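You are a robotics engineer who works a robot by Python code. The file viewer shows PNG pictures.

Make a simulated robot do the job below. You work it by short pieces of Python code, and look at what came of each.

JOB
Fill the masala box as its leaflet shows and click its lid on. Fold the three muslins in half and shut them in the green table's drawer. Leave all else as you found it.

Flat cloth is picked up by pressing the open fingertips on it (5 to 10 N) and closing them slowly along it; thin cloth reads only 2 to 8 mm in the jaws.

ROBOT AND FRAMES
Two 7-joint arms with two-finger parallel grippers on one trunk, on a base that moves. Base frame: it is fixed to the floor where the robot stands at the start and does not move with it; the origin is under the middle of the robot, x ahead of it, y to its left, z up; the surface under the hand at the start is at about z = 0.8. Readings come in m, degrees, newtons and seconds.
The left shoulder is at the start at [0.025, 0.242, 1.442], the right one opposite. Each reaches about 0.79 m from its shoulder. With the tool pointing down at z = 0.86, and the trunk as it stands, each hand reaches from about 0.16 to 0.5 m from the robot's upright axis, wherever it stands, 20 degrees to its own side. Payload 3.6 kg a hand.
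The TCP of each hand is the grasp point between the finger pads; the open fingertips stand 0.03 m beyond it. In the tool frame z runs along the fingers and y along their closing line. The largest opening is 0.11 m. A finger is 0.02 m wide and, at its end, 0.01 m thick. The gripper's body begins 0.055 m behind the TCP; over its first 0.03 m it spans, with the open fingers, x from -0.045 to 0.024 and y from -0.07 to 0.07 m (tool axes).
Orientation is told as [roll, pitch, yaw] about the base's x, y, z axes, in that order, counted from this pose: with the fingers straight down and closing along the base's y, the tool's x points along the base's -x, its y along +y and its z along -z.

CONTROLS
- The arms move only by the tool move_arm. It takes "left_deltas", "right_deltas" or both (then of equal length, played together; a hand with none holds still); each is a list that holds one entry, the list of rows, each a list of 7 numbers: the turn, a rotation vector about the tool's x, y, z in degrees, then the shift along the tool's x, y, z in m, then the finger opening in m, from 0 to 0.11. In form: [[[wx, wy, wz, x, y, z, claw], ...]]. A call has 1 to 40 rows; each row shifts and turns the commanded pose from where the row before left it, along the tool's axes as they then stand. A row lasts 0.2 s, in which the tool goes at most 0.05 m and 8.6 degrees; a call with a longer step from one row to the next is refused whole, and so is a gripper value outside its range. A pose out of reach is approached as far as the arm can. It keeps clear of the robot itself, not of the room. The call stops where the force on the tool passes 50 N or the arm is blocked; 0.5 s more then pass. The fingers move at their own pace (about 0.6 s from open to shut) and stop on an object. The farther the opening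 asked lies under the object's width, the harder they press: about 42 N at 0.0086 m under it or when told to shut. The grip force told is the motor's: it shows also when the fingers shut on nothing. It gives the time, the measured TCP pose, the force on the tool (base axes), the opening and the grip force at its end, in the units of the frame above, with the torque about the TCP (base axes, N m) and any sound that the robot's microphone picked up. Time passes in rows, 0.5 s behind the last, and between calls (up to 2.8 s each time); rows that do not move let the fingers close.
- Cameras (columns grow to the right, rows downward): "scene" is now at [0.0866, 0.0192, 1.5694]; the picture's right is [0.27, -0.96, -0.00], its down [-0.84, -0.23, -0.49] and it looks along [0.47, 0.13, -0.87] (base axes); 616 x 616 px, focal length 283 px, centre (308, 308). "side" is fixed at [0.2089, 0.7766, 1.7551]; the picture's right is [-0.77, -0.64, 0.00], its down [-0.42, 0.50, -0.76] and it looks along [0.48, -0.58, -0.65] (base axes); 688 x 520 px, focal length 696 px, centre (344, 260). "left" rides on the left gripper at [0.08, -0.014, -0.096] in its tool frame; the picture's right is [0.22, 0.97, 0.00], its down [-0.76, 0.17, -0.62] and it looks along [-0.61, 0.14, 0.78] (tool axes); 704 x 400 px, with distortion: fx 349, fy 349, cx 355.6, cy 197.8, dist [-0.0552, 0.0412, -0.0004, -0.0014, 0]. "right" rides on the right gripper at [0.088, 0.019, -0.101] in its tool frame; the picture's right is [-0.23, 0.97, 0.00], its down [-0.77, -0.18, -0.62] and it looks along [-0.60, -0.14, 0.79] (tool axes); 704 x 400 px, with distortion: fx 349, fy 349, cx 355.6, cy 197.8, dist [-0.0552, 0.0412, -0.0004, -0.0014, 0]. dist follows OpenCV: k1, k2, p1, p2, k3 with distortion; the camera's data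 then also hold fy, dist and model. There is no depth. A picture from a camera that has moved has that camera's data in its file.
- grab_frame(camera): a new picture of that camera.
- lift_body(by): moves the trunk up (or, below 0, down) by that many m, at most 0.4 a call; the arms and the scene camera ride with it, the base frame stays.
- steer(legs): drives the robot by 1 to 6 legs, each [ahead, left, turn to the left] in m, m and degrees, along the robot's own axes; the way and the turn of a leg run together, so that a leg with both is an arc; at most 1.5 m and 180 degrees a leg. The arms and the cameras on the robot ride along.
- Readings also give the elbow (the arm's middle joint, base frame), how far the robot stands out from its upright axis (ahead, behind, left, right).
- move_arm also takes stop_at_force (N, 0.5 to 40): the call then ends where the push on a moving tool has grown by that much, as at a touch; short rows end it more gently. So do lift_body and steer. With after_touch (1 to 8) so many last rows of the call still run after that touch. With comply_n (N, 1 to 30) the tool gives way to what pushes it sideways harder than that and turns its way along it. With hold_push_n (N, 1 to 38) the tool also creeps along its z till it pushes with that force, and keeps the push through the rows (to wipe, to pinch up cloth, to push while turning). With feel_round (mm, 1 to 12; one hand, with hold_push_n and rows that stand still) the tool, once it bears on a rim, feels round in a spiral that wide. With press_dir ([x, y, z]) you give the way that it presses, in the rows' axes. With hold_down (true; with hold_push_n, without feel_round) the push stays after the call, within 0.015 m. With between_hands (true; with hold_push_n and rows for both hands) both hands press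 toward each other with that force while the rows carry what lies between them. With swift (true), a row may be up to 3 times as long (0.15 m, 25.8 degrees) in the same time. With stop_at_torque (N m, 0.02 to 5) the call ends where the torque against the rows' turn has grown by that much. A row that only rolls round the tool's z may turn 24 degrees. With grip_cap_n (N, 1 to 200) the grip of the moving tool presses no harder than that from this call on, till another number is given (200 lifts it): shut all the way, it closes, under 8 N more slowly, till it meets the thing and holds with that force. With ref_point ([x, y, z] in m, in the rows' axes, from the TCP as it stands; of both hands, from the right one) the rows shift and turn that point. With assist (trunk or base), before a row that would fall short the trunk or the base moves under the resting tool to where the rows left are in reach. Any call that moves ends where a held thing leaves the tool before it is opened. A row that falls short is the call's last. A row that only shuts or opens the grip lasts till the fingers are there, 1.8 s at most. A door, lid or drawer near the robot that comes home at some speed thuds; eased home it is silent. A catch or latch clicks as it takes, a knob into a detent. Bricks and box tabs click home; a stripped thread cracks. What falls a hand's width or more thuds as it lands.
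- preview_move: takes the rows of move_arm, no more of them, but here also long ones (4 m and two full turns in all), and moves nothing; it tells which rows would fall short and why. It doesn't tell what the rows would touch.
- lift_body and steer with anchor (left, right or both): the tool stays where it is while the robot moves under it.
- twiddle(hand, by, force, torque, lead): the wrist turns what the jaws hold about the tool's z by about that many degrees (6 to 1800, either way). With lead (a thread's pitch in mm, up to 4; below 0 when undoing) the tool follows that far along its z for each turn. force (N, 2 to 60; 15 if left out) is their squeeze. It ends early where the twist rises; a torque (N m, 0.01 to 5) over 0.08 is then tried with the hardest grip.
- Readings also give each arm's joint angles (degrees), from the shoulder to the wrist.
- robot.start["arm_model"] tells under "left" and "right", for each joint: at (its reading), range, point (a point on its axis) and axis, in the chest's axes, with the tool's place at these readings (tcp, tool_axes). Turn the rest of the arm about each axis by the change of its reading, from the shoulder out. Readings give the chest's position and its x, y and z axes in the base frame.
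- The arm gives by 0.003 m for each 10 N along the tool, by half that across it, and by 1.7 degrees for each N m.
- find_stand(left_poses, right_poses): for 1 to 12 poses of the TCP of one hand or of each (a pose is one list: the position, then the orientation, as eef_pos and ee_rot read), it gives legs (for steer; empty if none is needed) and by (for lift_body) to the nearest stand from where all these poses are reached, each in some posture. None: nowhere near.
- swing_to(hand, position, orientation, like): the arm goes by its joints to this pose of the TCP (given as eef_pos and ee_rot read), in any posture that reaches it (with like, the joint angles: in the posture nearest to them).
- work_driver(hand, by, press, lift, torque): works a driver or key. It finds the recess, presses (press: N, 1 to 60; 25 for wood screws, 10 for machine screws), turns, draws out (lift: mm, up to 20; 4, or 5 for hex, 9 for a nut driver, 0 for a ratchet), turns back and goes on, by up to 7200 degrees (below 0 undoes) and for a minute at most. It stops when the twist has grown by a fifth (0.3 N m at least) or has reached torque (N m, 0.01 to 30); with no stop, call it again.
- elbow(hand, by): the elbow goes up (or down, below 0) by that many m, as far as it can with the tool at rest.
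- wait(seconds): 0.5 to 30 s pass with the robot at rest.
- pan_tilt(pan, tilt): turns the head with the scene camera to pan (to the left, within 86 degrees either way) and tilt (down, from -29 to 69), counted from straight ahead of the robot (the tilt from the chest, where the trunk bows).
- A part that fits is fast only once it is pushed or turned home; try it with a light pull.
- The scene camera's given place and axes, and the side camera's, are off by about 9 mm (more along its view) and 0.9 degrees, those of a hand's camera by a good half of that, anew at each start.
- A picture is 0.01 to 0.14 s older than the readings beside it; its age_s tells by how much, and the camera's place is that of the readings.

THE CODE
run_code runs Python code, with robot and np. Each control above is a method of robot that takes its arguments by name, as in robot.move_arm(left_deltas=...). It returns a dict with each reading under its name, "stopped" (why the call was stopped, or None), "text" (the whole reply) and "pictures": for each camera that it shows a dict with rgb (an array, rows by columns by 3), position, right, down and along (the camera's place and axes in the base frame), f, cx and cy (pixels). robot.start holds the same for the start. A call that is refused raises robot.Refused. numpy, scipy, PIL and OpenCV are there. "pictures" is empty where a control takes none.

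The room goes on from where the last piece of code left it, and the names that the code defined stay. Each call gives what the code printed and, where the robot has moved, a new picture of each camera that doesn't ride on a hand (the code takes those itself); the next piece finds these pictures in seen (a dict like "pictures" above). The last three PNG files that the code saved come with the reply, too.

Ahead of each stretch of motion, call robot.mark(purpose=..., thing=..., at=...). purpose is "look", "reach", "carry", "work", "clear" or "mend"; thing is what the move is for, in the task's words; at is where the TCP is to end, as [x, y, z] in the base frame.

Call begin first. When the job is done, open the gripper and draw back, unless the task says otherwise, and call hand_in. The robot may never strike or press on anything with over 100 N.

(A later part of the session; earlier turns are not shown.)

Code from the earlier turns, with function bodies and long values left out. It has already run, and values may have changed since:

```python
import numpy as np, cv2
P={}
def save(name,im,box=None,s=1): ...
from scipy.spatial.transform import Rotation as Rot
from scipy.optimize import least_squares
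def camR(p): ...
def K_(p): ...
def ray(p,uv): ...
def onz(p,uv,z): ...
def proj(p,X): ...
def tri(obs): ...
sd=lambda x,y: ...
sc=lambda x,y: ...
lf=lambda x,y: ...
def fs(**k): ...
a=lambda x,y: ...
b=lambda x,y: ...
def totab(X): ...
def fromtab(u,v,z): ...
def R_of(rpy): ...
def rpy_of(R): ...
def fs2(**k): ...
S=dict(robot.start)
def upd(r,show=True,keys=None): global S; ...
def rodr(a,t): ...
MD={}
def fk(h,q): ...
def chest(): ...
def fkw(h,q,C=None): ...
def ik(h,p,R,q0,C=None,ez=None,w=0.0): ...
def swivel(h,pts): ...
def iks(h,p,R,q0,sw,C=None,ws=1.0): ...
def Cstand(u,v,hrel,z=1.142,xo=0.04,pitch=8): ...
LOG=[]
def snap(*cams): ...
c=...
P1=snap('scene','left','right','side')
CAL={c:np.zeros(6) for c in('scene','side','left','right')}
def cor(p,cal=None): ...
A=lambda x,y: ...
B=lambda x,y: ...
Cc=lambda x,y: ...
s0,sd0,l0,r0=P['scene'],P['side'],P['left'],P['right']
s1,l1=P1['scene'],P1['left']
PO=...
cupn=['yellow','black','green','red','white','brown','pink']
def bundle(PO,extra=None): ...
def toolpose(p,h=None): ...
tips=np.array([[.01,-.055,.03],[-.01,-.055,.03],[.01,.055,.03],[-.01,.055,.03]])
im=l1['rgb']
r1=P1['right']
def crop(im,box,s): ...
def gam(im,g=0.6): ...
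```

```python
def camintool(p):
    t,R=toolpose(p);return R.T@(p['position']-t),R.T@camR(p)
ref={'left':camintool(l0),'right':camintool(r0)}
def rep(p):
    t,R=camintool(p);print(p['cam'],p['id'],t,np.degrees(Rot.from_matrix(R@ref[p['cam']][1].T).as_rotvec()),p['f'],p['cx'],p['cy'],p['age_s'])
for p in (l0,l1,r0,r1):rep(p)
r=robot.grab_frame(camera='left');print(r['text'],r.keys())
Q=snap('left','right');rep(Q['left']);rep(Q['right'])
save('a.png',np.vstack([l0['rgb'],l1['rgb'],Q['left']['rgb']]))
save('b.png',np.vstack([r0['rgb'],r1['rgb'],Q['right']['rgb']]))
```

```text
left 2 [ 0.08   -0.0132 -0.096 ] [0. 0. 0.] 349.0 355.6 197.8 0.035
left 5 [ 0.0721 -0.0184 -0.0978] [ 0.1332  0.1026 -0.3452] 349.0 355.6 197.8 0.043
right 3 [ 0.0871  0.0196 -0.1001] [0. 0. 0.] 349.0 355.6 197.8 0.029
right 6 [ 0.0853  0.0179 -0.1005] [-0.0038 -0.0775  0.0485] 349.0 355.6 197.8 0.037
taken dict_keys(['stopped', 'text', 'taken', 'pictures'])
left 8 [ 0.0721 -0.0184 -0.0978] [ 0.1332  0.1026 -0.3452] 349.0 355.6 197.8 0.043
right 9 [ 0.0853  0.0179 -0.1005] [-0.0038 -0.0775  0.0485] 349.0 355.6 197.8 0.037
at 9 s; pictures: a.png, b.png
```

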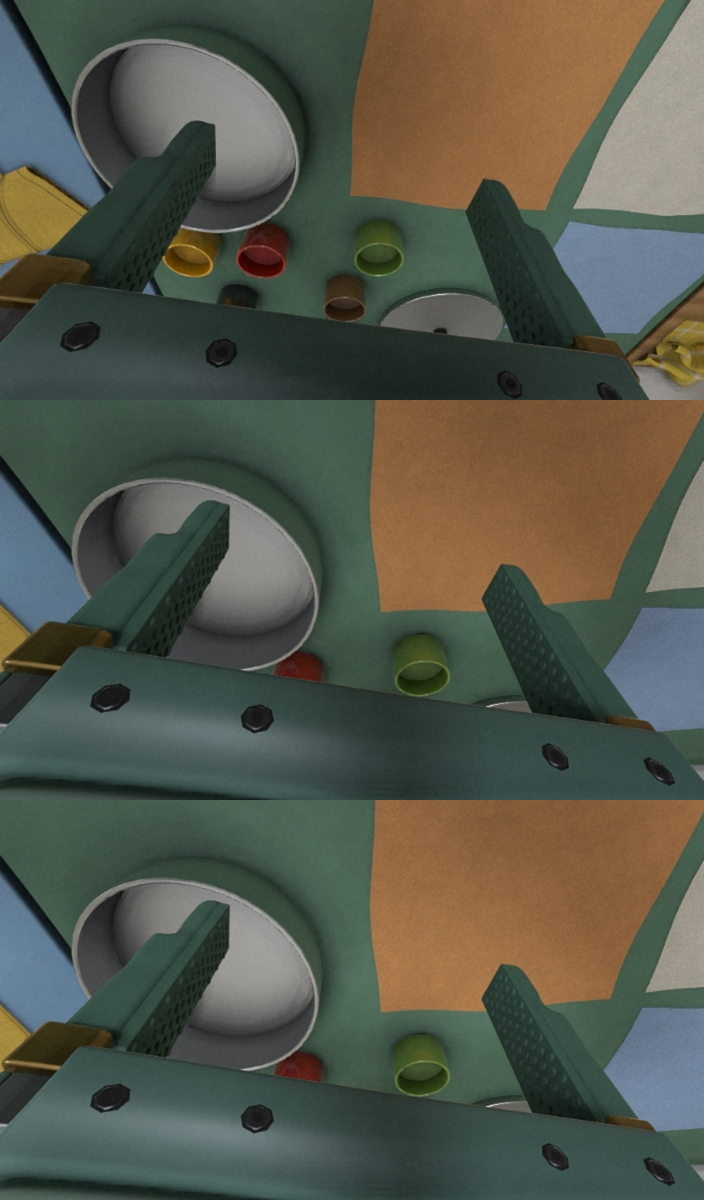

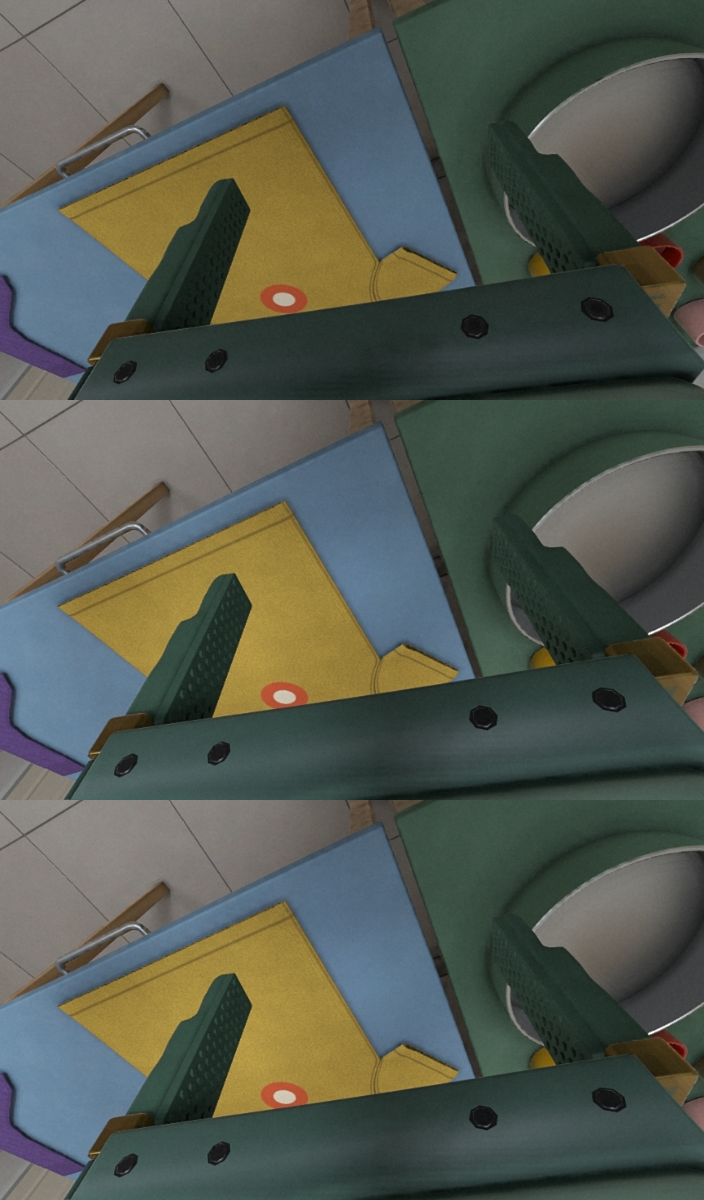

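```python
def tipsg(g): return np.array([[.01,-g/2,.03],[-.01,-g/2,.03],[.01,g/2,.03],[-.01,g/2,.03]])
FO=[(l1,[0,1,2,3],[(229.3,104.8),(228.8,147.5),(501.7,164),(482,199)]),
    (r1,[0,1,2],[(234.4,173.1),(252,205.5),(493,117.5)])]
CO={'box':[(s1,[A(*t) for t in [(294,860),(980,870),(620,610),(650,1131),(400,675),(880,690),(400,1060),(920,1028)]]),
  (l1,[Cc(*t) for t in [(150,300),(315,161),(540,232),(633,390),(500,539),(200,197),(590,497),(175,385)]]),
  (l0,[lf(*t) for t in [(112,170),(235,62),(380,118),(446,240),(330,346),(150,88),(410,318),(150,262)]]),
  (sd0,[sd(*t) for t in [(965,370),(1110,244),(1150,532),(1334,410),(1030,480),(1010,283)]])]}
def circ_res(p,uvs,c,r):
    X=np.atleast_2d(onz(p,uvs,c[2]));d=X[:,:2]-c[:2];n=np.linalg.norm(d,axis=1);u=d/n[:,None]
    Y=np.c_[c[:2]+u*r,np.full(len(u),c[2])];T=np.c_[-u[:,1],u[:,0],np.zeros(len(u))]
    a_=np.atleast_2d(proj(p,Y));t=np.atleast_2d(proj(p,Y+T*1e-4))-a_;t/=np.linalg.norm(t,axis=1)[:,None]
    e=np.array(uvs)-a_;return e[:,0]*t[:,1]-e[:,1]*t[:,0]
def bundle2(PO,CO,FO,C0,verbose=True):
    names=list(PO);X0=np.array([tri([(cor(p),uv) for p,uv in PO[n]])[0] for n in names]);cams=list(CAL);cn=list(CO)
    pics={p['id']:p for n in PO for p,_ in PO[n]};pics.update({p['id']:p for n in CO for p,_ in CO[n]});ids=sorted(pics)
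    sig={'scene':(.006,.6),'side':(.006,.6),'left':(.0035,.35),'right':(.0035,.35)}
    sp={'scene':(.0007,.05),'side':(.0001,.01),'left':(.003,.2),'right':(.003,.2)}
    n0=26;n1=n0+3*len(names);n2=n1+4*len(cn)
    def views(x):
        cal={c:x[6*i:6*i+6] for i,c in enumerate(cams)};D=x[n2:].reshape(-1,6)
        return cal,D,{i:cor(pics[i],{pics[i]['cam']:cal[pics[i]['cam']]+d}) for i,d in zip(ids,D)}
    def f(x):
        cal,D,vw=views(x);zt,zc=x[24:26];X=x[n0:n1].reshape(-1,3);Cs=x[n1:n2].reshape(-1,4);e=[]
        for c in cams: e+=list(cal[c][:3]/sig[c][0])+list(cal[c][3:]/np.radians(sig[c][1]))
        for i,d in zip(ids,D): s_=sp[pics[i]['cam']];e+=list(d[:3]/s_[0])+list(d[3:]/np.radians(s_[1]))
        for p,ix,uv in FO:
            t,R=toolpose(p);e+=list((np.atleast_2d(proj(cor(p,cal),t+tipsg(p['S'][p['cam']+'_finger_gap'])[ix]@R.T))-uv).ravel()/1.5)
        for n,Xi in zip(names,X):
            for p,uv in PO[n]: e+=list((proj(vw[p['id']],Xi)-uv)/0.5)
            if n in cupn: e.append((Xi[2]-zc)/0.0003)
            elif n[1]=='_': e.append((Xi[2]-zt-(0.001 if n[0]!='t' else 0))/0.001)
        for n,cc in zip(cn,Cs):
            for p,uv in CO[n]: e+=list(circ_res(vw[p['id']],uv,cc[:3],cc[3])/0.7)
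        return np.array(e)
    s=least_squares(f,np.r_[np.concatenate([CAL[c] for c in cams]),0.8,0.845,X0.ravel(),np.ravel([C0[n] for n in cn]),np.zeros(6*len(ids))],loss='soft_l1',f_scale=2,x_scale=0.01,max_nfev=40)
    x=s.x;cal,D,vw=views(x)
    for c in cams: CAL[c]=cal[c].copy();print(c,CAL[c][:3]*1000,np.degrees(CAL[c][3:]))
    for i,d in zip(ids,D): print(' pic',i,pics[i]['cam'],(camR(pics[i])@d[:3]*1000).round(1),np.degrees(d[3:]).round(2))
    print('table z, rim z',x[24:26],'cost',s.cost)
    out=dict(zip(names,x[n0:n1].reshape(-1,3)));out.update(zip(cn,x[n1:n2].reshape(-1,4)))
    if verbose:
        for n in names: print(n,out[n],totab(out[n]),round(max(np.abs(proj(vw[p['id']],out[n])-uv).max() for p,uv in PO[n]),1))
    for n in cn: print(n,out[n],totab(out[n][:3]),[np.abs(circ_res(vw[p['id']],uv,out[n][:3],out[n][3])).max().round(1) for p,uv in CO[n]])
    for p,ix,uv in FO:
        t,R=toolpose(p);print('tips',(np.atleast_2d(proj(cor(p),t+tipsg(p['S'][p['cam']+'_finger_gap'])[ix]@R.T))-uv).ravel().round(1))
    return out,vw
W,VW=bundle2(PO,CO,FO,{'box':[.51,.075,.865,.1]})
bc=W['box'][:3]
slot=lambda ang,r=0.065:bc[:2]+r*np.array([np.cos(np.radians(ang+10.6)),np.sin(np.radians(ang+10.6))])
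print(fs2(left_poses=[[*W['white'][:2],0.86,0,0,-45],[*slot(90),0.935,0,0,-45],[*slot(150),0.935,0,0,-45]]))
print(fs2(left_poses=[[*W['white'][:2],0.86,0,0,-45]]))
print(fs2(left_poses=[[*W['black'][:2],0.86,0,0,-45],[*slot(90),0.935,0,0,-45]]))
```

```text
scene [ 1.4226 -0.0146 -4.8086] [-0.0274  0.0276 -0.5393]
side [-3.4199 -1.5717  7.1566] [ 0.3154  0.4553 -0.1792]
left [-3.6719 -3.3061  5.117 ] [ 0.3342 -0.0987 -0.2555]
right [-1.1473  1.4995  6.4063] [-0.0116  0.0326  0.1457]
 pic 0 scene [-0.2 -0.   0.2] [0.01 0.01 0.01]
 pic 1 side [ 0. -0. -0.] [ 0.  0. -0.]
 pic 2 left [-1.2 -1.4 -0.1] [-0.03 -0.2   0.05]
 pic 3 right [-0.5  2.6  0. ] [0.03 0.05 0.02]
 pic 4 scene [ 0.1  0.  -0.1] [-0.01 -0.01 -0.01]
 pic 5 left [ 0.6 -0.  -0.2] [ 0.13  0.2  -0.1 ]
table z, rim z [0.7974 0.8411] cost 33.0230033292823
white [0.9157 0.1214 0.8411] [0.5686 0.1046 0.8411] 0.4
black [0.8158 0.1196 0.8411] [0.4701 0.1212 0.8411] 0.3
yellow [0.7007 0.0629 0.841 ] [0.3465 0.0866 0.841 ] 0.4
red [0.6806 0.1528 0.8411] [0.3434 0.1787 0.8411] 0.4
pink [0.8655 0.2871 0.8411] [0.5498 0.2766 0.8411] 0.4
brown [0.7548 0.2756 0.841 ] [0.4389 0.2858 0.841 ] 0.6
green [0.6434 0.2952 0.8412] [0.333  0.3255 0.8412] 0.5
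o_fr [0.5835 0.2455 0.7986] [0.265  0.2877 0.7986] 0.3
o_fl [0.5496 0.4937 0.7983] [0.2772 0.5379 0.7983] 0.3
o_nr [0.3343 0.2145 0.7984] [0.0143 0.303  0.7984] 0.2
w_fr [0.5398 0.5271 0.7984] [0.2738 0.5725 0.7984] 0.4
w_nr [0.2928 0.4778 0.7985] [0.0219 0.5695 0.7985] 0.3
w_fl [0.4893 0.7706 0.7982] [0.2689 0.8211 0.7982] 0.2
b_nr [0.5612 0.5361 0.7983] [0.2964 0.5774 0.7983] 0.4
b_fr [0.8074 0.5705 0.7986] [0.5448 0.5659 0.7986] 0.3
t_nr [ 0.379  -0.0908  0.7972] [ 0.0021 -0.0053  0.7972] 0.5
t_fr [1.0405 0.0339 0.797 ] [ 0.6752 -0.0044  0.797 ] 0.8
shR [0.8017 0.1617 1.156 ] [0.464  0.1652 1.156 ] 0.1
shL [0.7086 0.6513 1.156 ] [0.4626 0.6635 1.156 ] 0.0
box [0.5279 0.0799 0.8535 0.0997] [0.1798 0.1351 0.8535] [np.float64(0.7), np.float64(1.3), np.float64(1.4), np.float64(0.7)]
tips [ 0.6 -1.2  0.1  2.1  0.3 -1.2 -1.4  0.6]
tips [-0.2 -1.2  0.7  0.7 -0.7  0.6]
([[0.15, -0.225, 0.0], [0.0, 0.0, -30.0]], -0.1, array([-0.2477, -0.0951]), -40.6)
([[0.15, 0.075, 0.0], [0.0, 0.0, -60.0]], 0.0, array([-0.1925,  0.1998]), -70.6)
([[0.075, -0.075, 0.0], [0.0, 0.0, -30.0]], -0.2, array([-0.2938,  0.0662]), -40.6)
at 9 s; pictures: scene, side
```

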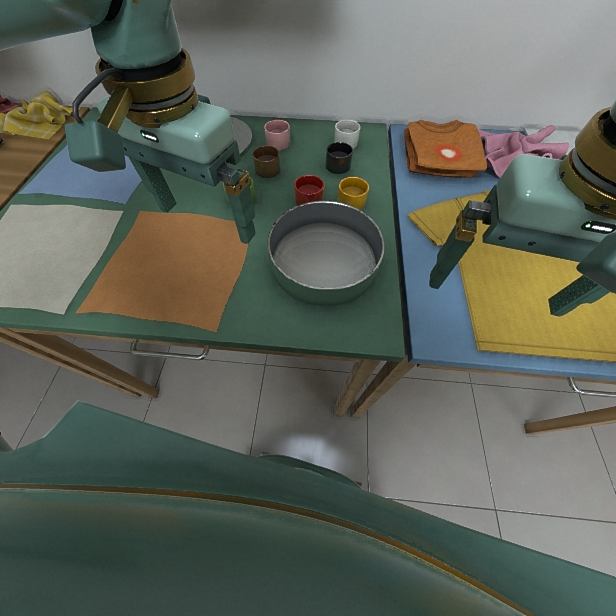

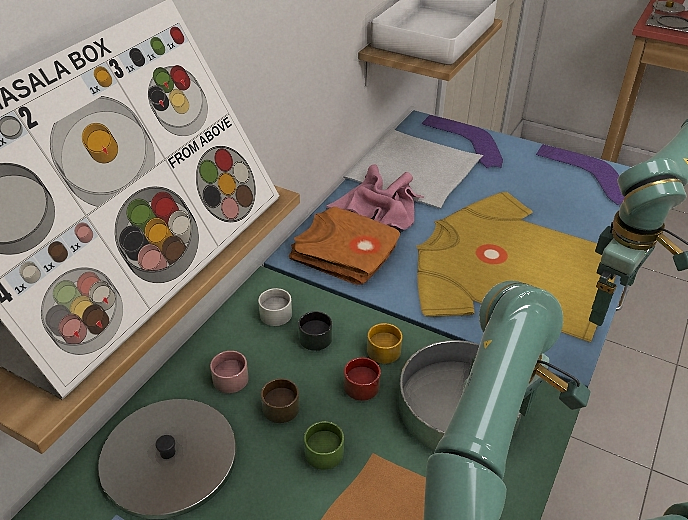

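```python
def Cstand(u,v,hrel,z=1.1001,xo=0.0856,pitch=13.7):
    Rc=Rot.from_euler('ZY',[hrel+10.6,pitch],degrees=True).as_matrix()
    hh=np.radians(hrel+10.6)
    return fromtab(u,v,z)+xo*np.array([np.cos(hh),np.sin(hh),0]),Rc
SL={'yellow':None,'black':90,'green':30,'red':-30,'white':-90,'brown':-150,'pink':150}
qc=np.array(S['left_joint angles']);print('swivel',swivel('left',fkw('left',qc)[2]))
C=Cstand(-0.17,0.342,-45);print(totab(C[0]+C[1]@MD['left']['pt'][1]))
for k in cupn:
    for nm,v in (('pick',[*W[k][:2],0.855]),('slot',[*(bc[:2] if SL[k] is None else slot(SL[k])),0.92])):
        q,e,pts=iks('left',np.array(v),R_of([0,0,-45]),[80,55,-70,110,120,-110,90],85,C)
        print(k,nm,q.round(0),round(e,1),totab(pts[3]).round(2),round(np.linalg.norm(pts[5]-pts[1]),3))
def leg_to(xy,head):
    x,y,h=S['robot x, y, heading'];dh=(head-h+180)%360-180;d=np.array(xy[:2])-[x,y]
    a_=np.radians(h+dh/2);k=np.sinc(np.radians(dh)/2/np.pi)
    return [float((d[0]*np.cos(a_)+d[1]*np.sin(a_))/k),float((-d[0]*np.sin(a_)+d[1]*np.cos(a_))/k),float(dh)]
L=leg_to(fromtab(-0.17,0.342,0),-34.4);print(L,fromtab(-0.17,0.342,0))
robot.mark(purpose='reach',thing='yellow cup for the masala box',at=[0.70,0.063,0.855])
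r=upd(robot.steer(legs=[L]))
print(totab([*S['robot x, y, heading'][:2],0]))
```

```text
swivel 84.29499288509942
[0.0748 0.439  1.0957]
yellow pick [  93.   38.  -85.   95.  117. -109.   81.] 0.0 [0.38 0.37 1.05] 0.448
yellow slot [ 100.   33.  -83.  127.  130. -118.  122.] 0.0 [0.37 0.35 1.08] 0.322
black pick [  93.   42.  -82.   76.  117. -108.   57.] 0.0 [0.38 0.4  1.05] 0.51
black slot [  99.   43.  -82.  140.  131. -118.  125.] 0.0 [0.39 0.4  1.08] 0.261
green pick [  42.   80.  -35.  135.  115. -112.   76.] 0.0 [0.33 0.61 1.04] 0.287
green slot [  99.   45.  -82.  128.  130. -118.  111.] 0.0 [0.39 0.41 1.08] 0.316
red pick [  89.   54.  -81.  114.  116. -110.   84.] 0.0 [0.38 0.47 1.05] 0.378
red slot [ 100.   35.  -83.  115.  129. -117.  109.] 0.0 [0.38 0.35 1.08] 0.373
white pick [  97.   23.  -84.   25.  117. -104.   24.] 0.0 [0.35 0.29 1.07] 0.599
white slot [ 101.   24.  -84.  112.  129. -117.  117.] 0.0 [0.35 0.3  1.08] 0.384
brown pick [  75.   72.  -65.  108.  117. -110.   59.] 0.0 [0.36 0.56 1.05] 0.398
brown slot [ 101.   21.  -84.  123.  130. -118.  131.] 0.0 [0.35 0.28 1.08] 0.34
pink pick [  87.   62.  -75.   78.  117. -108.   38.] 0.0 [0.38 0.51 1.05] 0.505
pink slot [ 100.   29.  -83.  137.  131. -118.  137.] 0.0 [0.37 0.32 1.08] 0.276
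[0.07507503244859158, 0.2569283536236178, -34.30000000000001] [0.146  0.2189 0.    ]
time: 11.4
left_eef_pos: [0.6018, 0.1633, 0.9993]
left_ee_rot: [0.0, 0.1, -44.5]
left_contact_force: [0.4, 0.3, -0.3]
left_ft_torque: [-0.05, 0.05, -0.01]
left_finger_gap: 0.11
left_grasp_force: 0.1
left_joint angles: [109.9, 53.2, -77.5, 126.7, 149.0, -127.1, 110.4]
left_elbow: [0.6702, 0.4369, 1.125]
right_eef_pos: [0.3963, -0.106, 1.0076]
right_ee_rot: [0.1, -0.2, -34.4]
right_contact_force: [-0.3, 0.3, -0.1]
right_ft_torque: [-0.04, -0.03, 0.0]
right_finger_gap: 0.11
right_grasp_force: 0.0
right_joint angles: [124.1, 38.9, -90.9, 125.9, -105.8, 109.8, -128.5]
right_elbow: [0.1979, -0.3181, 1.1872]
trunk travel left (down, up): [-0.213, 0.55]
robot x, y, heading: [0.1447, 0.2216, -34.3]
stands out: [0.47, 0.3, 0.54, 0.48]
chest position: [0.2149, 0.1737, 1.1001]
chest axes: [[0.8016, -0.5491, -0.2366], [0.565, 0.8251, -0.0004], [0.1954, -0.1333, 0.9716]]
head pan, tilt: [15.5, 60.6]
[-0.1708  0.3449  0.    ]
at 11 s; pictures: scene, side
```

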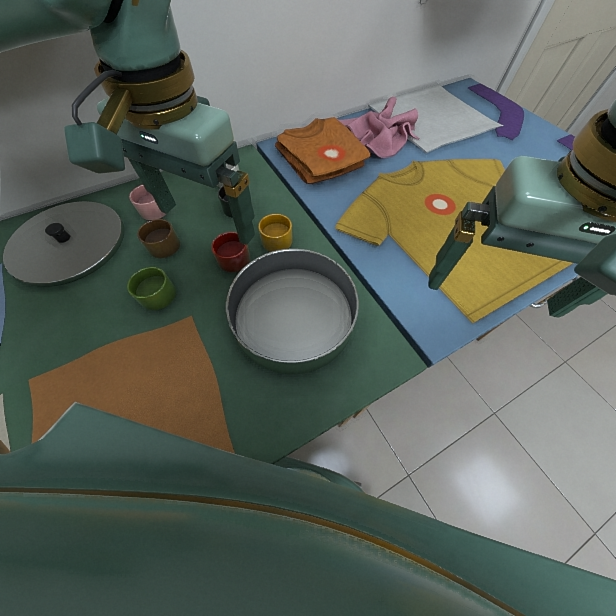

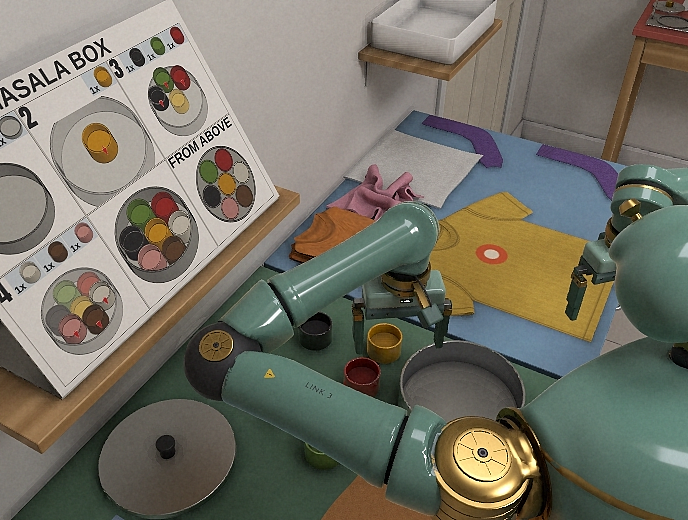

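```python
P2=snap('scene','left','side');rep(P2['left'])
def overlay(p,circles,box=None,s=2,g=0.7,pts=None):
    im=gam(p['rgb'],g);h,w=im.shape[:2];box=box or (0,0,w,h);im=crop(im,box,s).copy()
    for cc in circles:
        t=np.linspace(0,2*np.pi,48,endpoint=False);X=np.c_[cc[0]+cc[3]*np.cos(t),cc[1]+cc[3]*np.sin(t),np.full(48,cc[2])]
        if ((X-p['position'])@p['along']).min()<0.02: continue
        for u_,v_ in (proj(p,X)-box[:2])*s: cv2.circle(im,(int(np.clip(u_,-9999,9999)),int(np.clip(v_,-9999,9999))),1,(0,255,255),-1)
    if pts is not None:
        for u_,v_ in (np.atleast_2d(pts)-box[:2])*s: cv2.circle(im,(int(u_),int(v_)),2,(255,0,255),-1)
    return im
circs=[[*W[k],0.03] for k in cupn]+[W['box']]
save('a.png',overlay(cor(P2['left']),circs))
save('b.png',overlay(cor(P2['scene']),circs,(0,170,370,390),4))
```

```text
left 11 [ 0.0686 -0.0176 -0.0952] [ 0.1704  0.0551 -0.3573] 349.0 355.6 197.8 0.031
at 11 s; pictures: a.png, b.png
```

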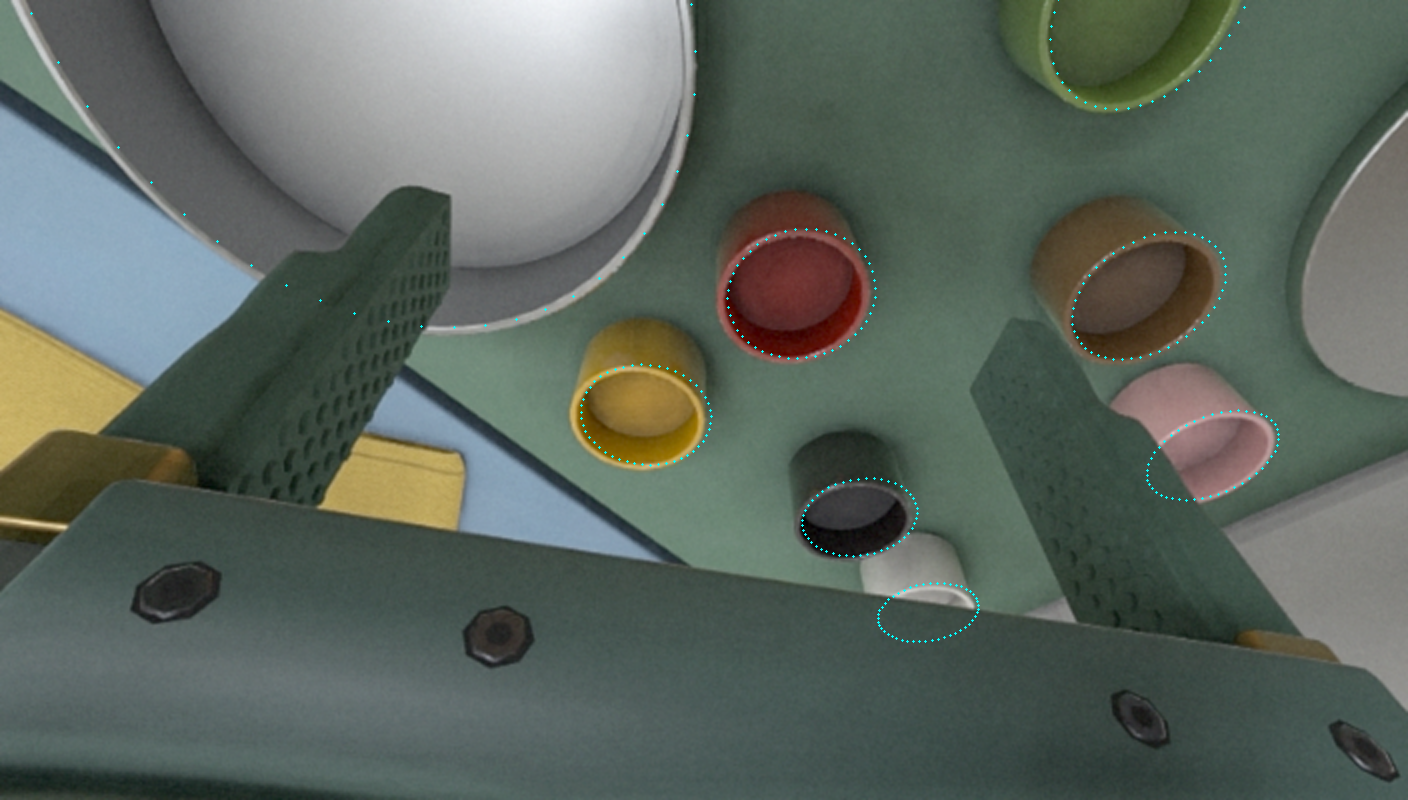

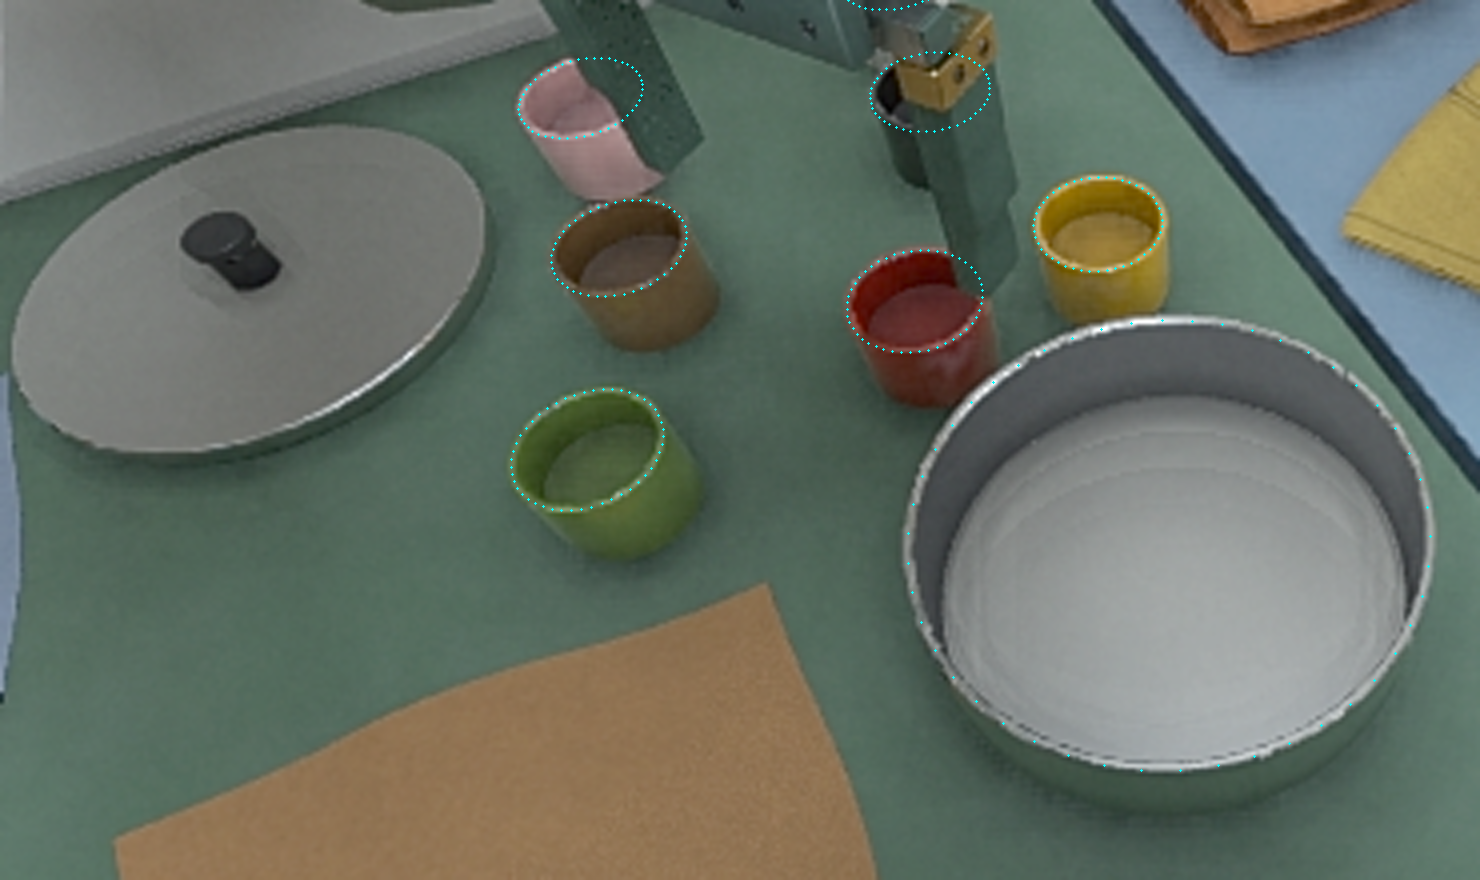

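```python
from scipy.ndimage import map_coordinates,gaussian_filter
from scipy.optimize import minimize
def lum(p,sg=0.6):
    key='L%g'%sg
    return gaussian_filter(np.log(p['rgb'].astype(float).max(2)*0.5+p['rgb'].astype(float).mean(2)*0.5+12),sg)
def samp(L,uv): return map_coordinates(L,[uv[:,1]-0.5,uv[:,0]-0.5],order=1,mode='constant',cval=np.nan)
def ring(c,r,t): return np.c_[c[0]+r*np.cos(t),c[1]+r*np.sin(t),np.full(len(t),c[2])]
def ridge_score(p,L,c,r,t,w=0.0028,clip=0.35):
    a_,b_,c_=[samp(L,proj(p,ring(c,r+d,t))) for d in (-w,0,w)]
    s=np.minimum(b_-a_,clip)+np.minimum(b_-c_,clip)-0.5*np.abs(np.minimum(b_-a_,clip)-np.minimum(b_-c_,clip))
    return np.nansum(np.maximum(s,-0.05))/len(t)
def fitrim(p,c,r,free='xy',search=0.008,arc=None,w=0.0028,n=120):
    L=lum(p);t=np.linspace(0,2*np.pi,n,endpoint=False) if arc is None else np.radians(np.linspace(*arc,n));c=np.array(c[:3],float)
    best=max(((ridge_score(p,L,c+[dx,dy,0],r,t,w),dx,dy) for dx in np.arange(-search,search+1e-6,0.001) for dy in np.arange(-search,search+1e-6,0.001)))
    x0=np.r_[c+[best[1],best[2],0],r];ix=['xyzr'.index(k) for k in free]
    def f(d):
        x=x0.copy();x[ix]+=d*0.001;return -ridge_score(p,L,x[:3],x[3],t,w)
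    s=minimize(f,np.zeros(len(ix)),method='Nelder-Mead',options=dict(initial_simplex=np.vstack([np.zeros(len(ix)),np.eye(len(ix))*0.7]),xatol=0.02,fatol=1e-5))
    x=x0.copy();x[ix]+=s.x*0.001;return x,round(-s.fun,3)
pl,ps=cor(P2['left']),cor(P2['scene'])
fits=[]
for k in ('yellow','red','brown','black','green'):
    x,s_=fitrim(pl,W[k],0.0295,'xyr');fits.append(x);x2,s2=fitrim(ps,W[k],0.0295,'xyr');print(k,x,s_,x2,s2,W[k])
for p_ in (pl,ps):
    x,s_=fitrim(p_,W['box'],0.0997,'xyr');print('box',x,s_);fits.append(x)
save('a.png',overlay(pl,fits[:-1],(270,80,480,290),6))
E=lambda x,y:(x/4,170+y/4)
def z_at(p,uv,c,r):
    v=ray(p,uv);o=p['position'];d=o[:2]-c[:2];a_=v[:2]@v[:2];b_=2*d@v[:2];c_=d@d-r*r;D=np.sqrt(max(b_*b_-4*a_*c_,0))
    return [round(o[2]+v[2]*(-b_+s*D)/(2*a_),4) for s in(-1,1)]
print('spice yellow',z_at(pl,(644/2,437/2),fits[0],0.028),'red',z_at(pl,(785/2,331/2),fits[1],0.028),'bottom yellow',z_at(pl,(640/2,318/2),fits[0],0.031),'box floor',z_at(ps,E(1180,396),fits[-1],0.098))
```

```text
yellow [0.6997 0.0579 0.841  0.0296] 0.67 [0.7006 0.0613 0.841  0.0294] 0.425 [0.7007 0.0629 0.841 ]
red [0.6799 0.1492 0.8411 0.0298] 0.66 [0.6815 0.1522 0.8411 0.0298] 0.267 [0.6806 0.1528 0.8411]
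brown [0.7552 0.2726 0.841  0.0299] 0.39 [0.7561 0.2752 0.841  0.03  ] 0.145 [0.7548 0.2756 0.841 ]
black [0.8188 0.1139 0.8411 0.0313] 0.246 [0.8195 0.1207 0.8411 0.0286] 0.044 [0.8158 0.1196 0.8411]
green [0.6422 0.2921 0.8412 0.0293] 0.366 [0.6434 0.2952 0.8412 0.0298] 0.425 [0.6434 0.2952 0.8412]
box [0.527  0.0775 0.8535 0.1005] 0.248
box [0.529  0.0792 0.8535 0.0998] 0.453
spice yellow [np.float64(0.8827), np.float64(0.8207)] red [np.float64(0.9046), np.float64(0.8204)] bottom yellow [np.float64(0.8011), np.float64(0.704)] box floor [np.float64(1.0584), np.float64(0.8011)]
at 11 s; pictures: a.png
```

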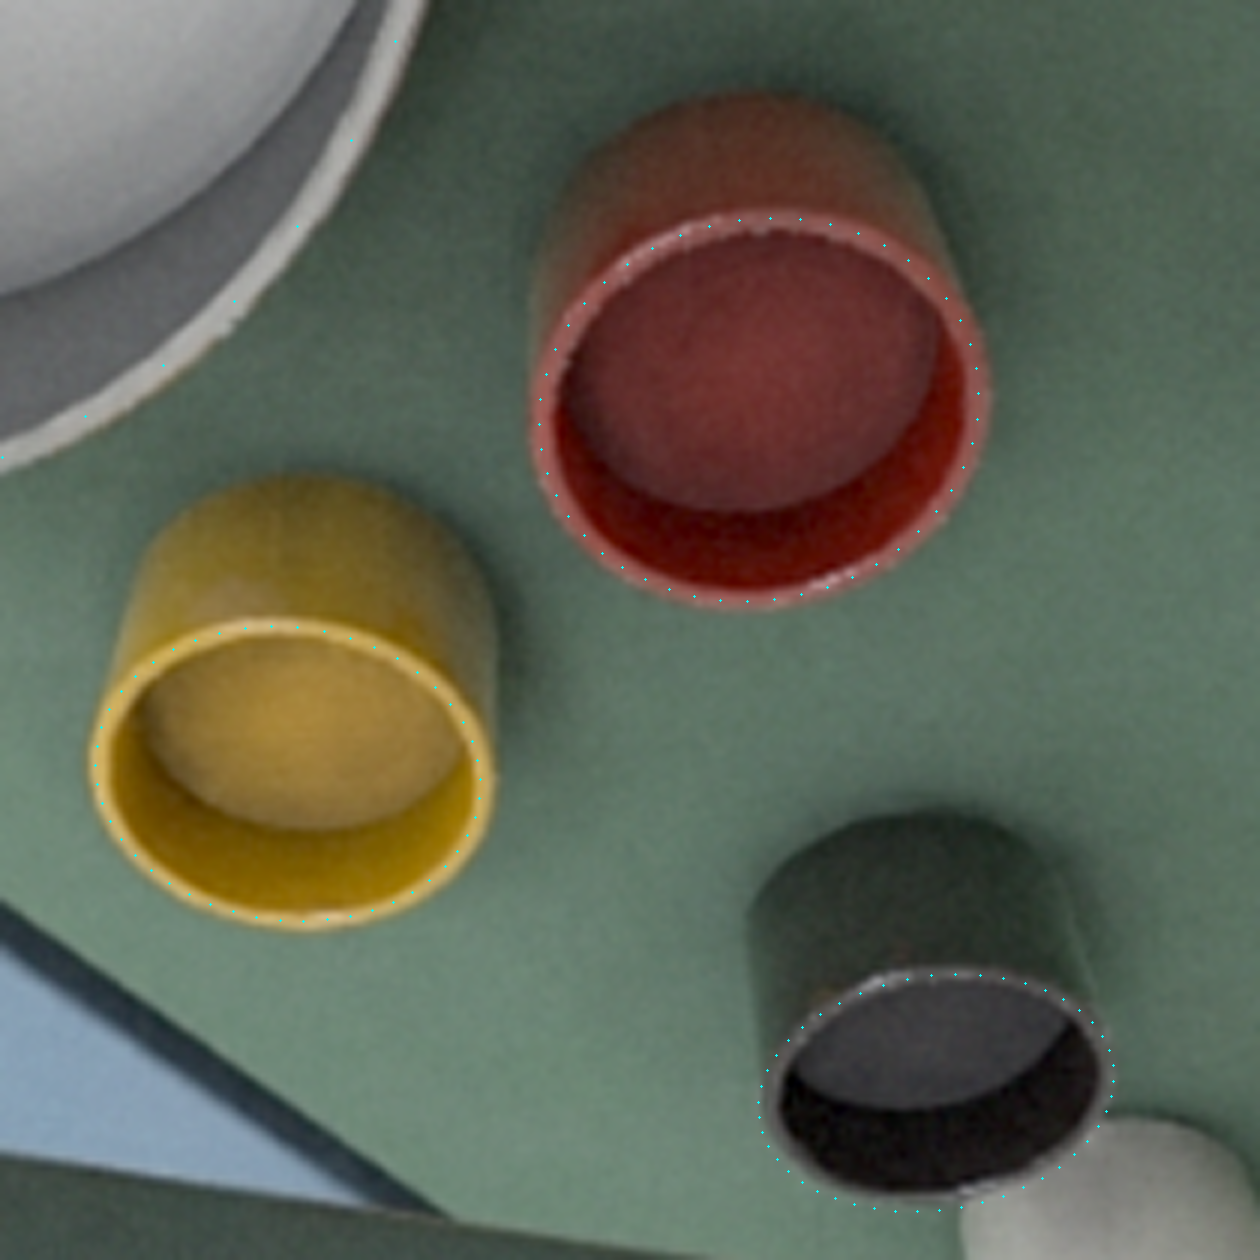

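```python
from scipy.spatial.transform import Slerp
def cur(h): return np.array(S[h+'_eef_pos']),R_of(S[h+'_ee_rot'])
GAP={'left':0.11,'right':0.11}
def dense(h,wps,rad=0.03,start=None):
    p0,R0=start or cur(h);Ps=[p0];Rs=[R0];Gs=[GAP[h]]
    for w in wps:
        Ps.append(np.array(w[0],float) if w[0] is not None else Ps[-1])
        o=w[1] if len(w)>1 else None
        Rs.append(Rs[-1] if o is None else (R_of([0,0,o]) if np.isscalar(o) else (R_of(o) if np.ndim(o)==1 else o)))
        Gs.append(w[2] if len(w)>2 and w[2] is not None else Gs[-1])
    Ps=np.array(Ps);n=len(Ps)-1;s=np.linspace(0,n,n*200+1)
    lin=lambda x:np.stack([np.interp(x,np.arange(n+1),Ps[:,i]) for i in range(3)],-1)
    Pd=lin(s);Ls=np.linalg.norm(np.diff(Ps,axis=0),axis=1)+1e-9
    for i in range(1,n):
        rr=rad[i-1] if np.ndim(rad) else rad
        a_=min(rr/Ls[i-1],0.5);b_=min(rr/Ls[i],0.5)
        if rr<=0: continue
        m=(s>=i-a_)&(s<=i+b_);t=((s[m]-(i-a_))/(a_+b_))[:,None]
        Pd[m]=(1-t)**2*lin(i-a_)+2*t*(1-t)*Ps[i]+t**2*lin(i+b_)
    return Pd,Slerp(np.arange(n+1),Rot.from_matrix(np.array(Rs)))(s),np.interp(s,np.arange(n+1),Gs)
def plan(paths,v=0.035,w=7.0,rad=0.03,ease=True,start=None):
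    D={h:dense(h,wp,rad,(start or {}).get(h)) for h,wp in paths.items()};cost=0
    for h,(Pd,Rd,Gd) in D.items():
        c_=np.maximum(np.linalg.norm(np.diff(Pd,axis=0),axis=1)/v,np.degrees((Rd[:-1].inv()*Rd[1:]).magnitude())/w)
        cost=np.maximum(cost,np.maximum(c_,np.abs(np.diff(Gd))/0.035))
    cs=np.r_[0,np.cumsum(cost+1e-9)];T=cs[-1]
    N=max(1,int(np.ceil(T+(2.0 if ease and T>1 else 0))))
    wt=np.minimum(1,np.minimum(np.arange(N)+0.8,N-np.arange(N)-0.4)/2.3) if ease else np.ones(N)
    tt=np.r_[0,np.cumsum(wt)]/wt.sum()*T;idx=np.clip(np.searchsorted(cs,tt-1e-12),0,len(cs)-1);idx[-1]=len(cs)-1
    out={};poses={}
    for h,(Pd,Rd,Gd) in D.items():
        rows=[];Rm=Rd[idx].as_matrix()
        for k in range(N):
            R0=Rm[k];rows.append([*np.degrees(Rot.from_matrix(R0.T@Rm[k+1]).as_rotvec()),*(R0.T@(Pd[idx[k+1]]-Pd[idx[k]])),float(np.clip(Gd[idx[k+1]],0,0.11))])
        out[h]=[[float(x) for x in r_] for r_ in rows];poses[h]=(Pd[idx],Rm)
    return out,poses
def brief(r,hs=('left',)):
    print('t',r.get('time'),'stopped:',r['stopped'],[l for l in r['text'].split('\n') if ':' not in l or l.split(':')[0] not in robot.start])
    for h in hs: print(' ',h,S[h+'_eef_pos'],S[h+'_ee_rot'],'F',S[h+'_contact_force'],'T',S[h+'_ft_torque'],'gap',S[h+'_finger_gap'],S[h+'_grasp_force'],'\n    q',S[h+'_joint angles'],'elbow',totab(S[h+'_elbow']).round(3),'tab',totab(S[h+'_eef_pos']).round(4))
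def send(rows,**kw):
    r=robot.move_arm(**{h+'_deltas':[x] for h,x in rows.items()},**kw);upd(r,False)
    for h,x in rows.items(): GAP[h]=x[-1][6]
    brief(r,list(rows));return r
def go(paths,v=0.035,w=7.0,rad=0.03,ease=True,tail=0,check=True,**kw):
    rows,_=plan(paths,v,w,rad,ease)
    for h in rows: rows[h]+=[[0,0,0,0,0,0,rows[h][-1][6]]]*tail
    if check:
        t=robot.preview_move(**{h+'_deltas':[x] for h,x in rows.items()})['text']
        if 'fall short' in t and 'no row' not in t: print('PREVIEW',t);raise RuntimeError('short')
    return send(rows,**kw)
def pv(paths,**k):
    rows,_=plan(paths,**k);t=robot.preview_move(**{h+'_deltas':[x] for h,x in rows.items()})['text'];print(len(list(rows.values())[0]),t)
def grip(h,g,n=1,**kw): return send({h:[[0,0,0,0,0,0,g]]*n},**kw)
wp=fkw('left',S['left_joint angles'])[2][5];pd=cor(P2['side'])
for uv in [(415,202),(433,212),(440,232),(400,203)]:
    v_=ray(pd,uv);d=wp-pd['position'];print(uv,(v_*(d@v_)-d),np.linalg.norm(v_*(d@v_)-d))
pv({'left':[([0.6997,0.058,0.90],-45,0.018)]})
```

```text
(415, 202) [ 0.0101 -0.0196  0.0308] 0.0379491695691446
(433, 212) [-0.0141 -0.027   0.0221] 0.03759879574088662
(440, 232) [-0.0319 -0.02    0.0023] 0.03770127728420753
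(400, 203) [ 0.0255 -0.0078  0.0286] 0.03909965560224066
7 every row is in reach
at 11 s; pictures: scene, side
```

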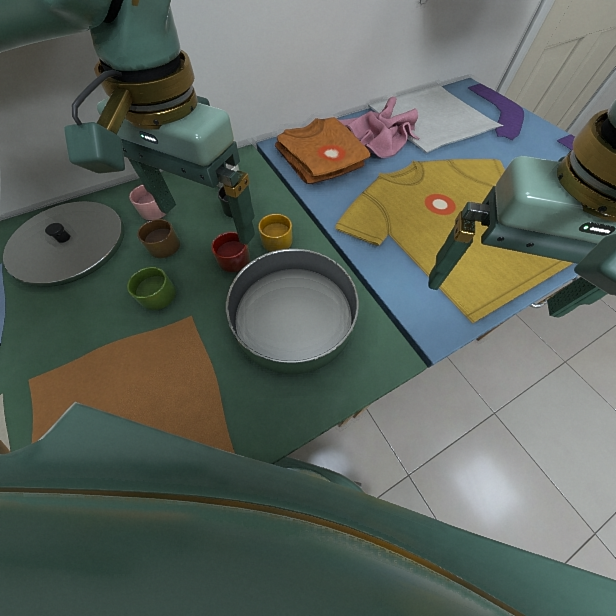

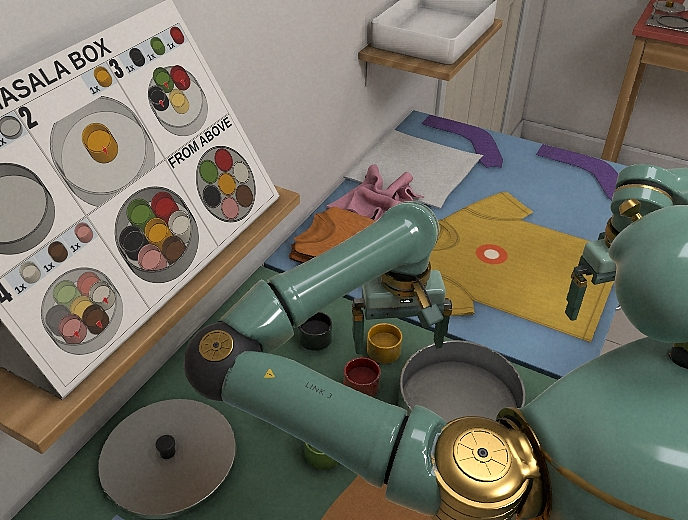

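```python
robot.mark(purpose='reach',thing='yellow cup',at=[0.6997,0.058,0.858])
go({'left':[([0.695,0.063,0.925],-45,0.018),([0.6997,0.058,0.892],-45,0.018)]})
Q=snap('left');rep(Q['left']);pl=cor(Q['left'])
x,s_=fitrim(pl,[0.6997,0.058,0.841],0.0296,'xyz');print(x,s_,x[:3]-S['left_eef_pos'])
t,R=cur('left')
save('a.png',overlay(pl,[x,W['box'],[*W['red'],0.0296]],pts=proj(pl,t+tipsg(S['left_finger_gap'])@R.T)))
```

```text
t 14.0 stopped: None ["left joints allow a turn about the tool's z of: [280.0, -90.0]"]
  left [0.6991, 0.0581, 0.8934] [-0.1, -0.1, -44.8] F [0.2, 0.4, -0.2] T [-0.06, 0.02, 0.0] gap 0.018 0.1 
    q [90.3, 35.7, -73.4, 94.7, 122.5, -123.3, 88.9] elbow [0.372 0.368 1.042] tab [0.3441 0.0822 0.8934]
left 13 [ 0.0676 -0.0149 -0.0921] [ 0.0219 -0.0378 -0.3109] 349.0 355.6 197.8 0.039
[0.6985 0.0586 0.8427 0.0296] 0.508 [-0.0006  0.0005 -0.0507]
at 14 s; pictures: scene, side, a.png
```

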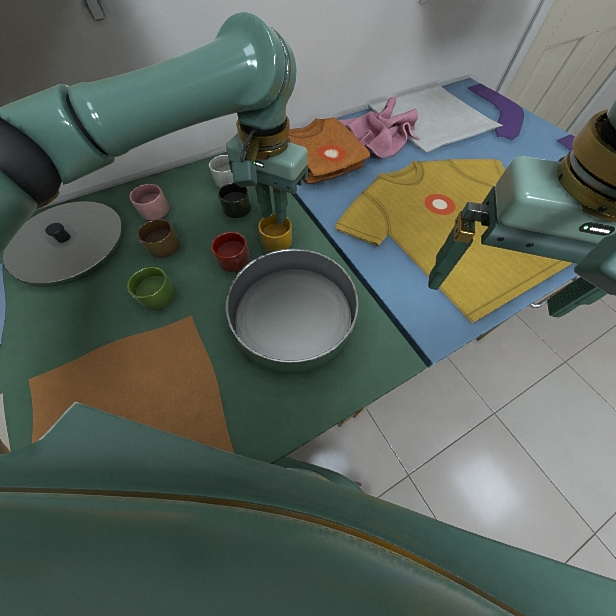

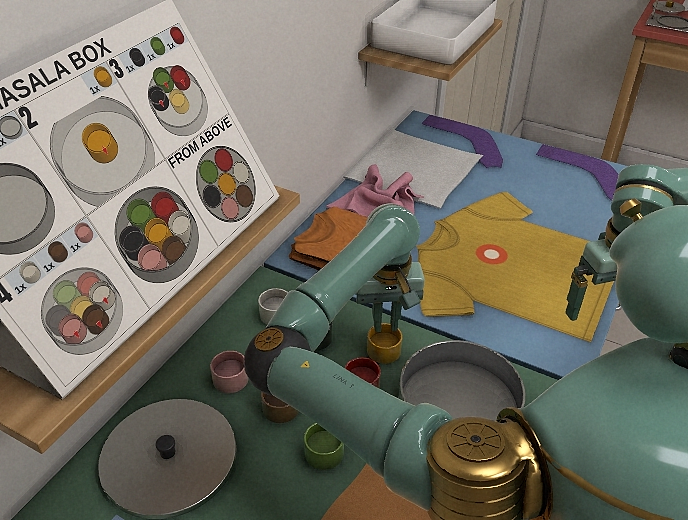

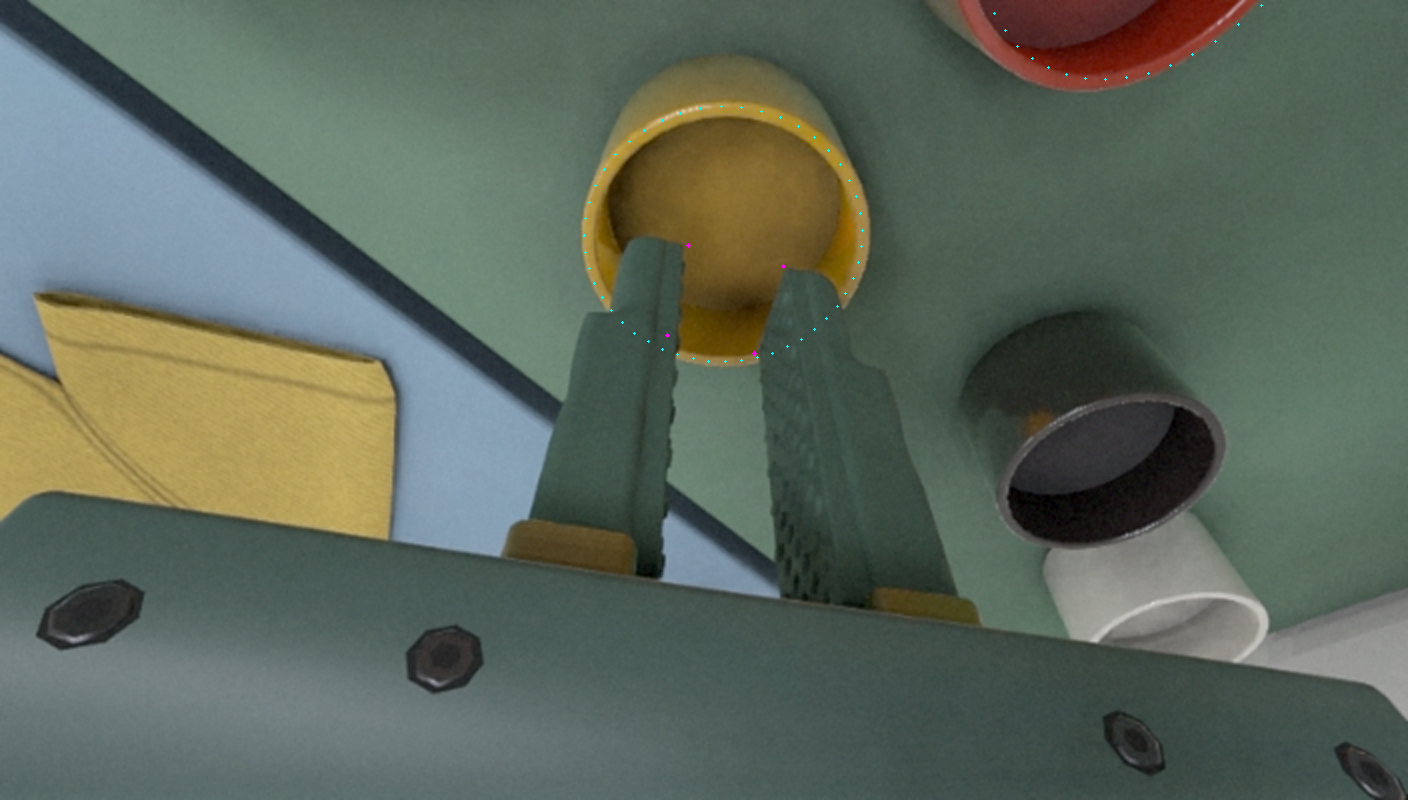

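```python
r=go({'left':[([x[0],x[1],x[2]+0.017],-45,0.018)]},v=0.012,stop_at_force=5)
if r['stopped'] is None:
    r=send({'left':[[0,0,0,0,0,0,g] for g in (0.025,0.031,0.036,0.036)]},grip_cap_n=20)
Q=snap('left');pl=cor(Q['left']);x2,s_=fitrim(pl,x,0.0296,'xyz',search=0.004);print(x2,s_,x2[:3]-S['left_eef_pos'])
save('a.png',overlay(pl,[x2]))
```

```text
t 15.9 stopped: None ["left joints allow a turn about the tool's z of: [280.0, -90.0]"]
  left [0.6984, 0.0582, 0.8591] [-0.1, 0.0, -45.3] F [-0.5, -0.1, 0.2] T [0.01, -0.07, -0.01] gap 0.018 0.0 
    q [85.7, 35.4, -73.0, 94.1, 116.7, -119.9, 85.6] elbow [0.368 0.37  1.021] tab [0.3434 0.0824 0.8591]
t 16.8 stopped: None ['left_mean force: [-0.17, -0.28, 0.29]', 'right_mean force: [-0.05, -0.02, 0.11]', "left joints allow a turn about the tool's z of: [280.0, -90.0]"]
  left [0.6981, 0.0588, 0.859] [-0.1, 0.0, -45.3] F [0.1, -0.4, 0.0] T [0.01, -0.03, 0.0] gap 0.0341 0.1 
    q [85.7, 35.5, -73.1, 94.2, 116.8, -119.9, 85.6] elbow [0.368 0.37  1.021] tab [0.3432 0.0831 0.859 ]
[0.6969 0.0595 0.8437 0.0296] 0.397 [-0.0012  0.0007 -0.0153]
at 17 s; pictures: scene, side, a.png
```

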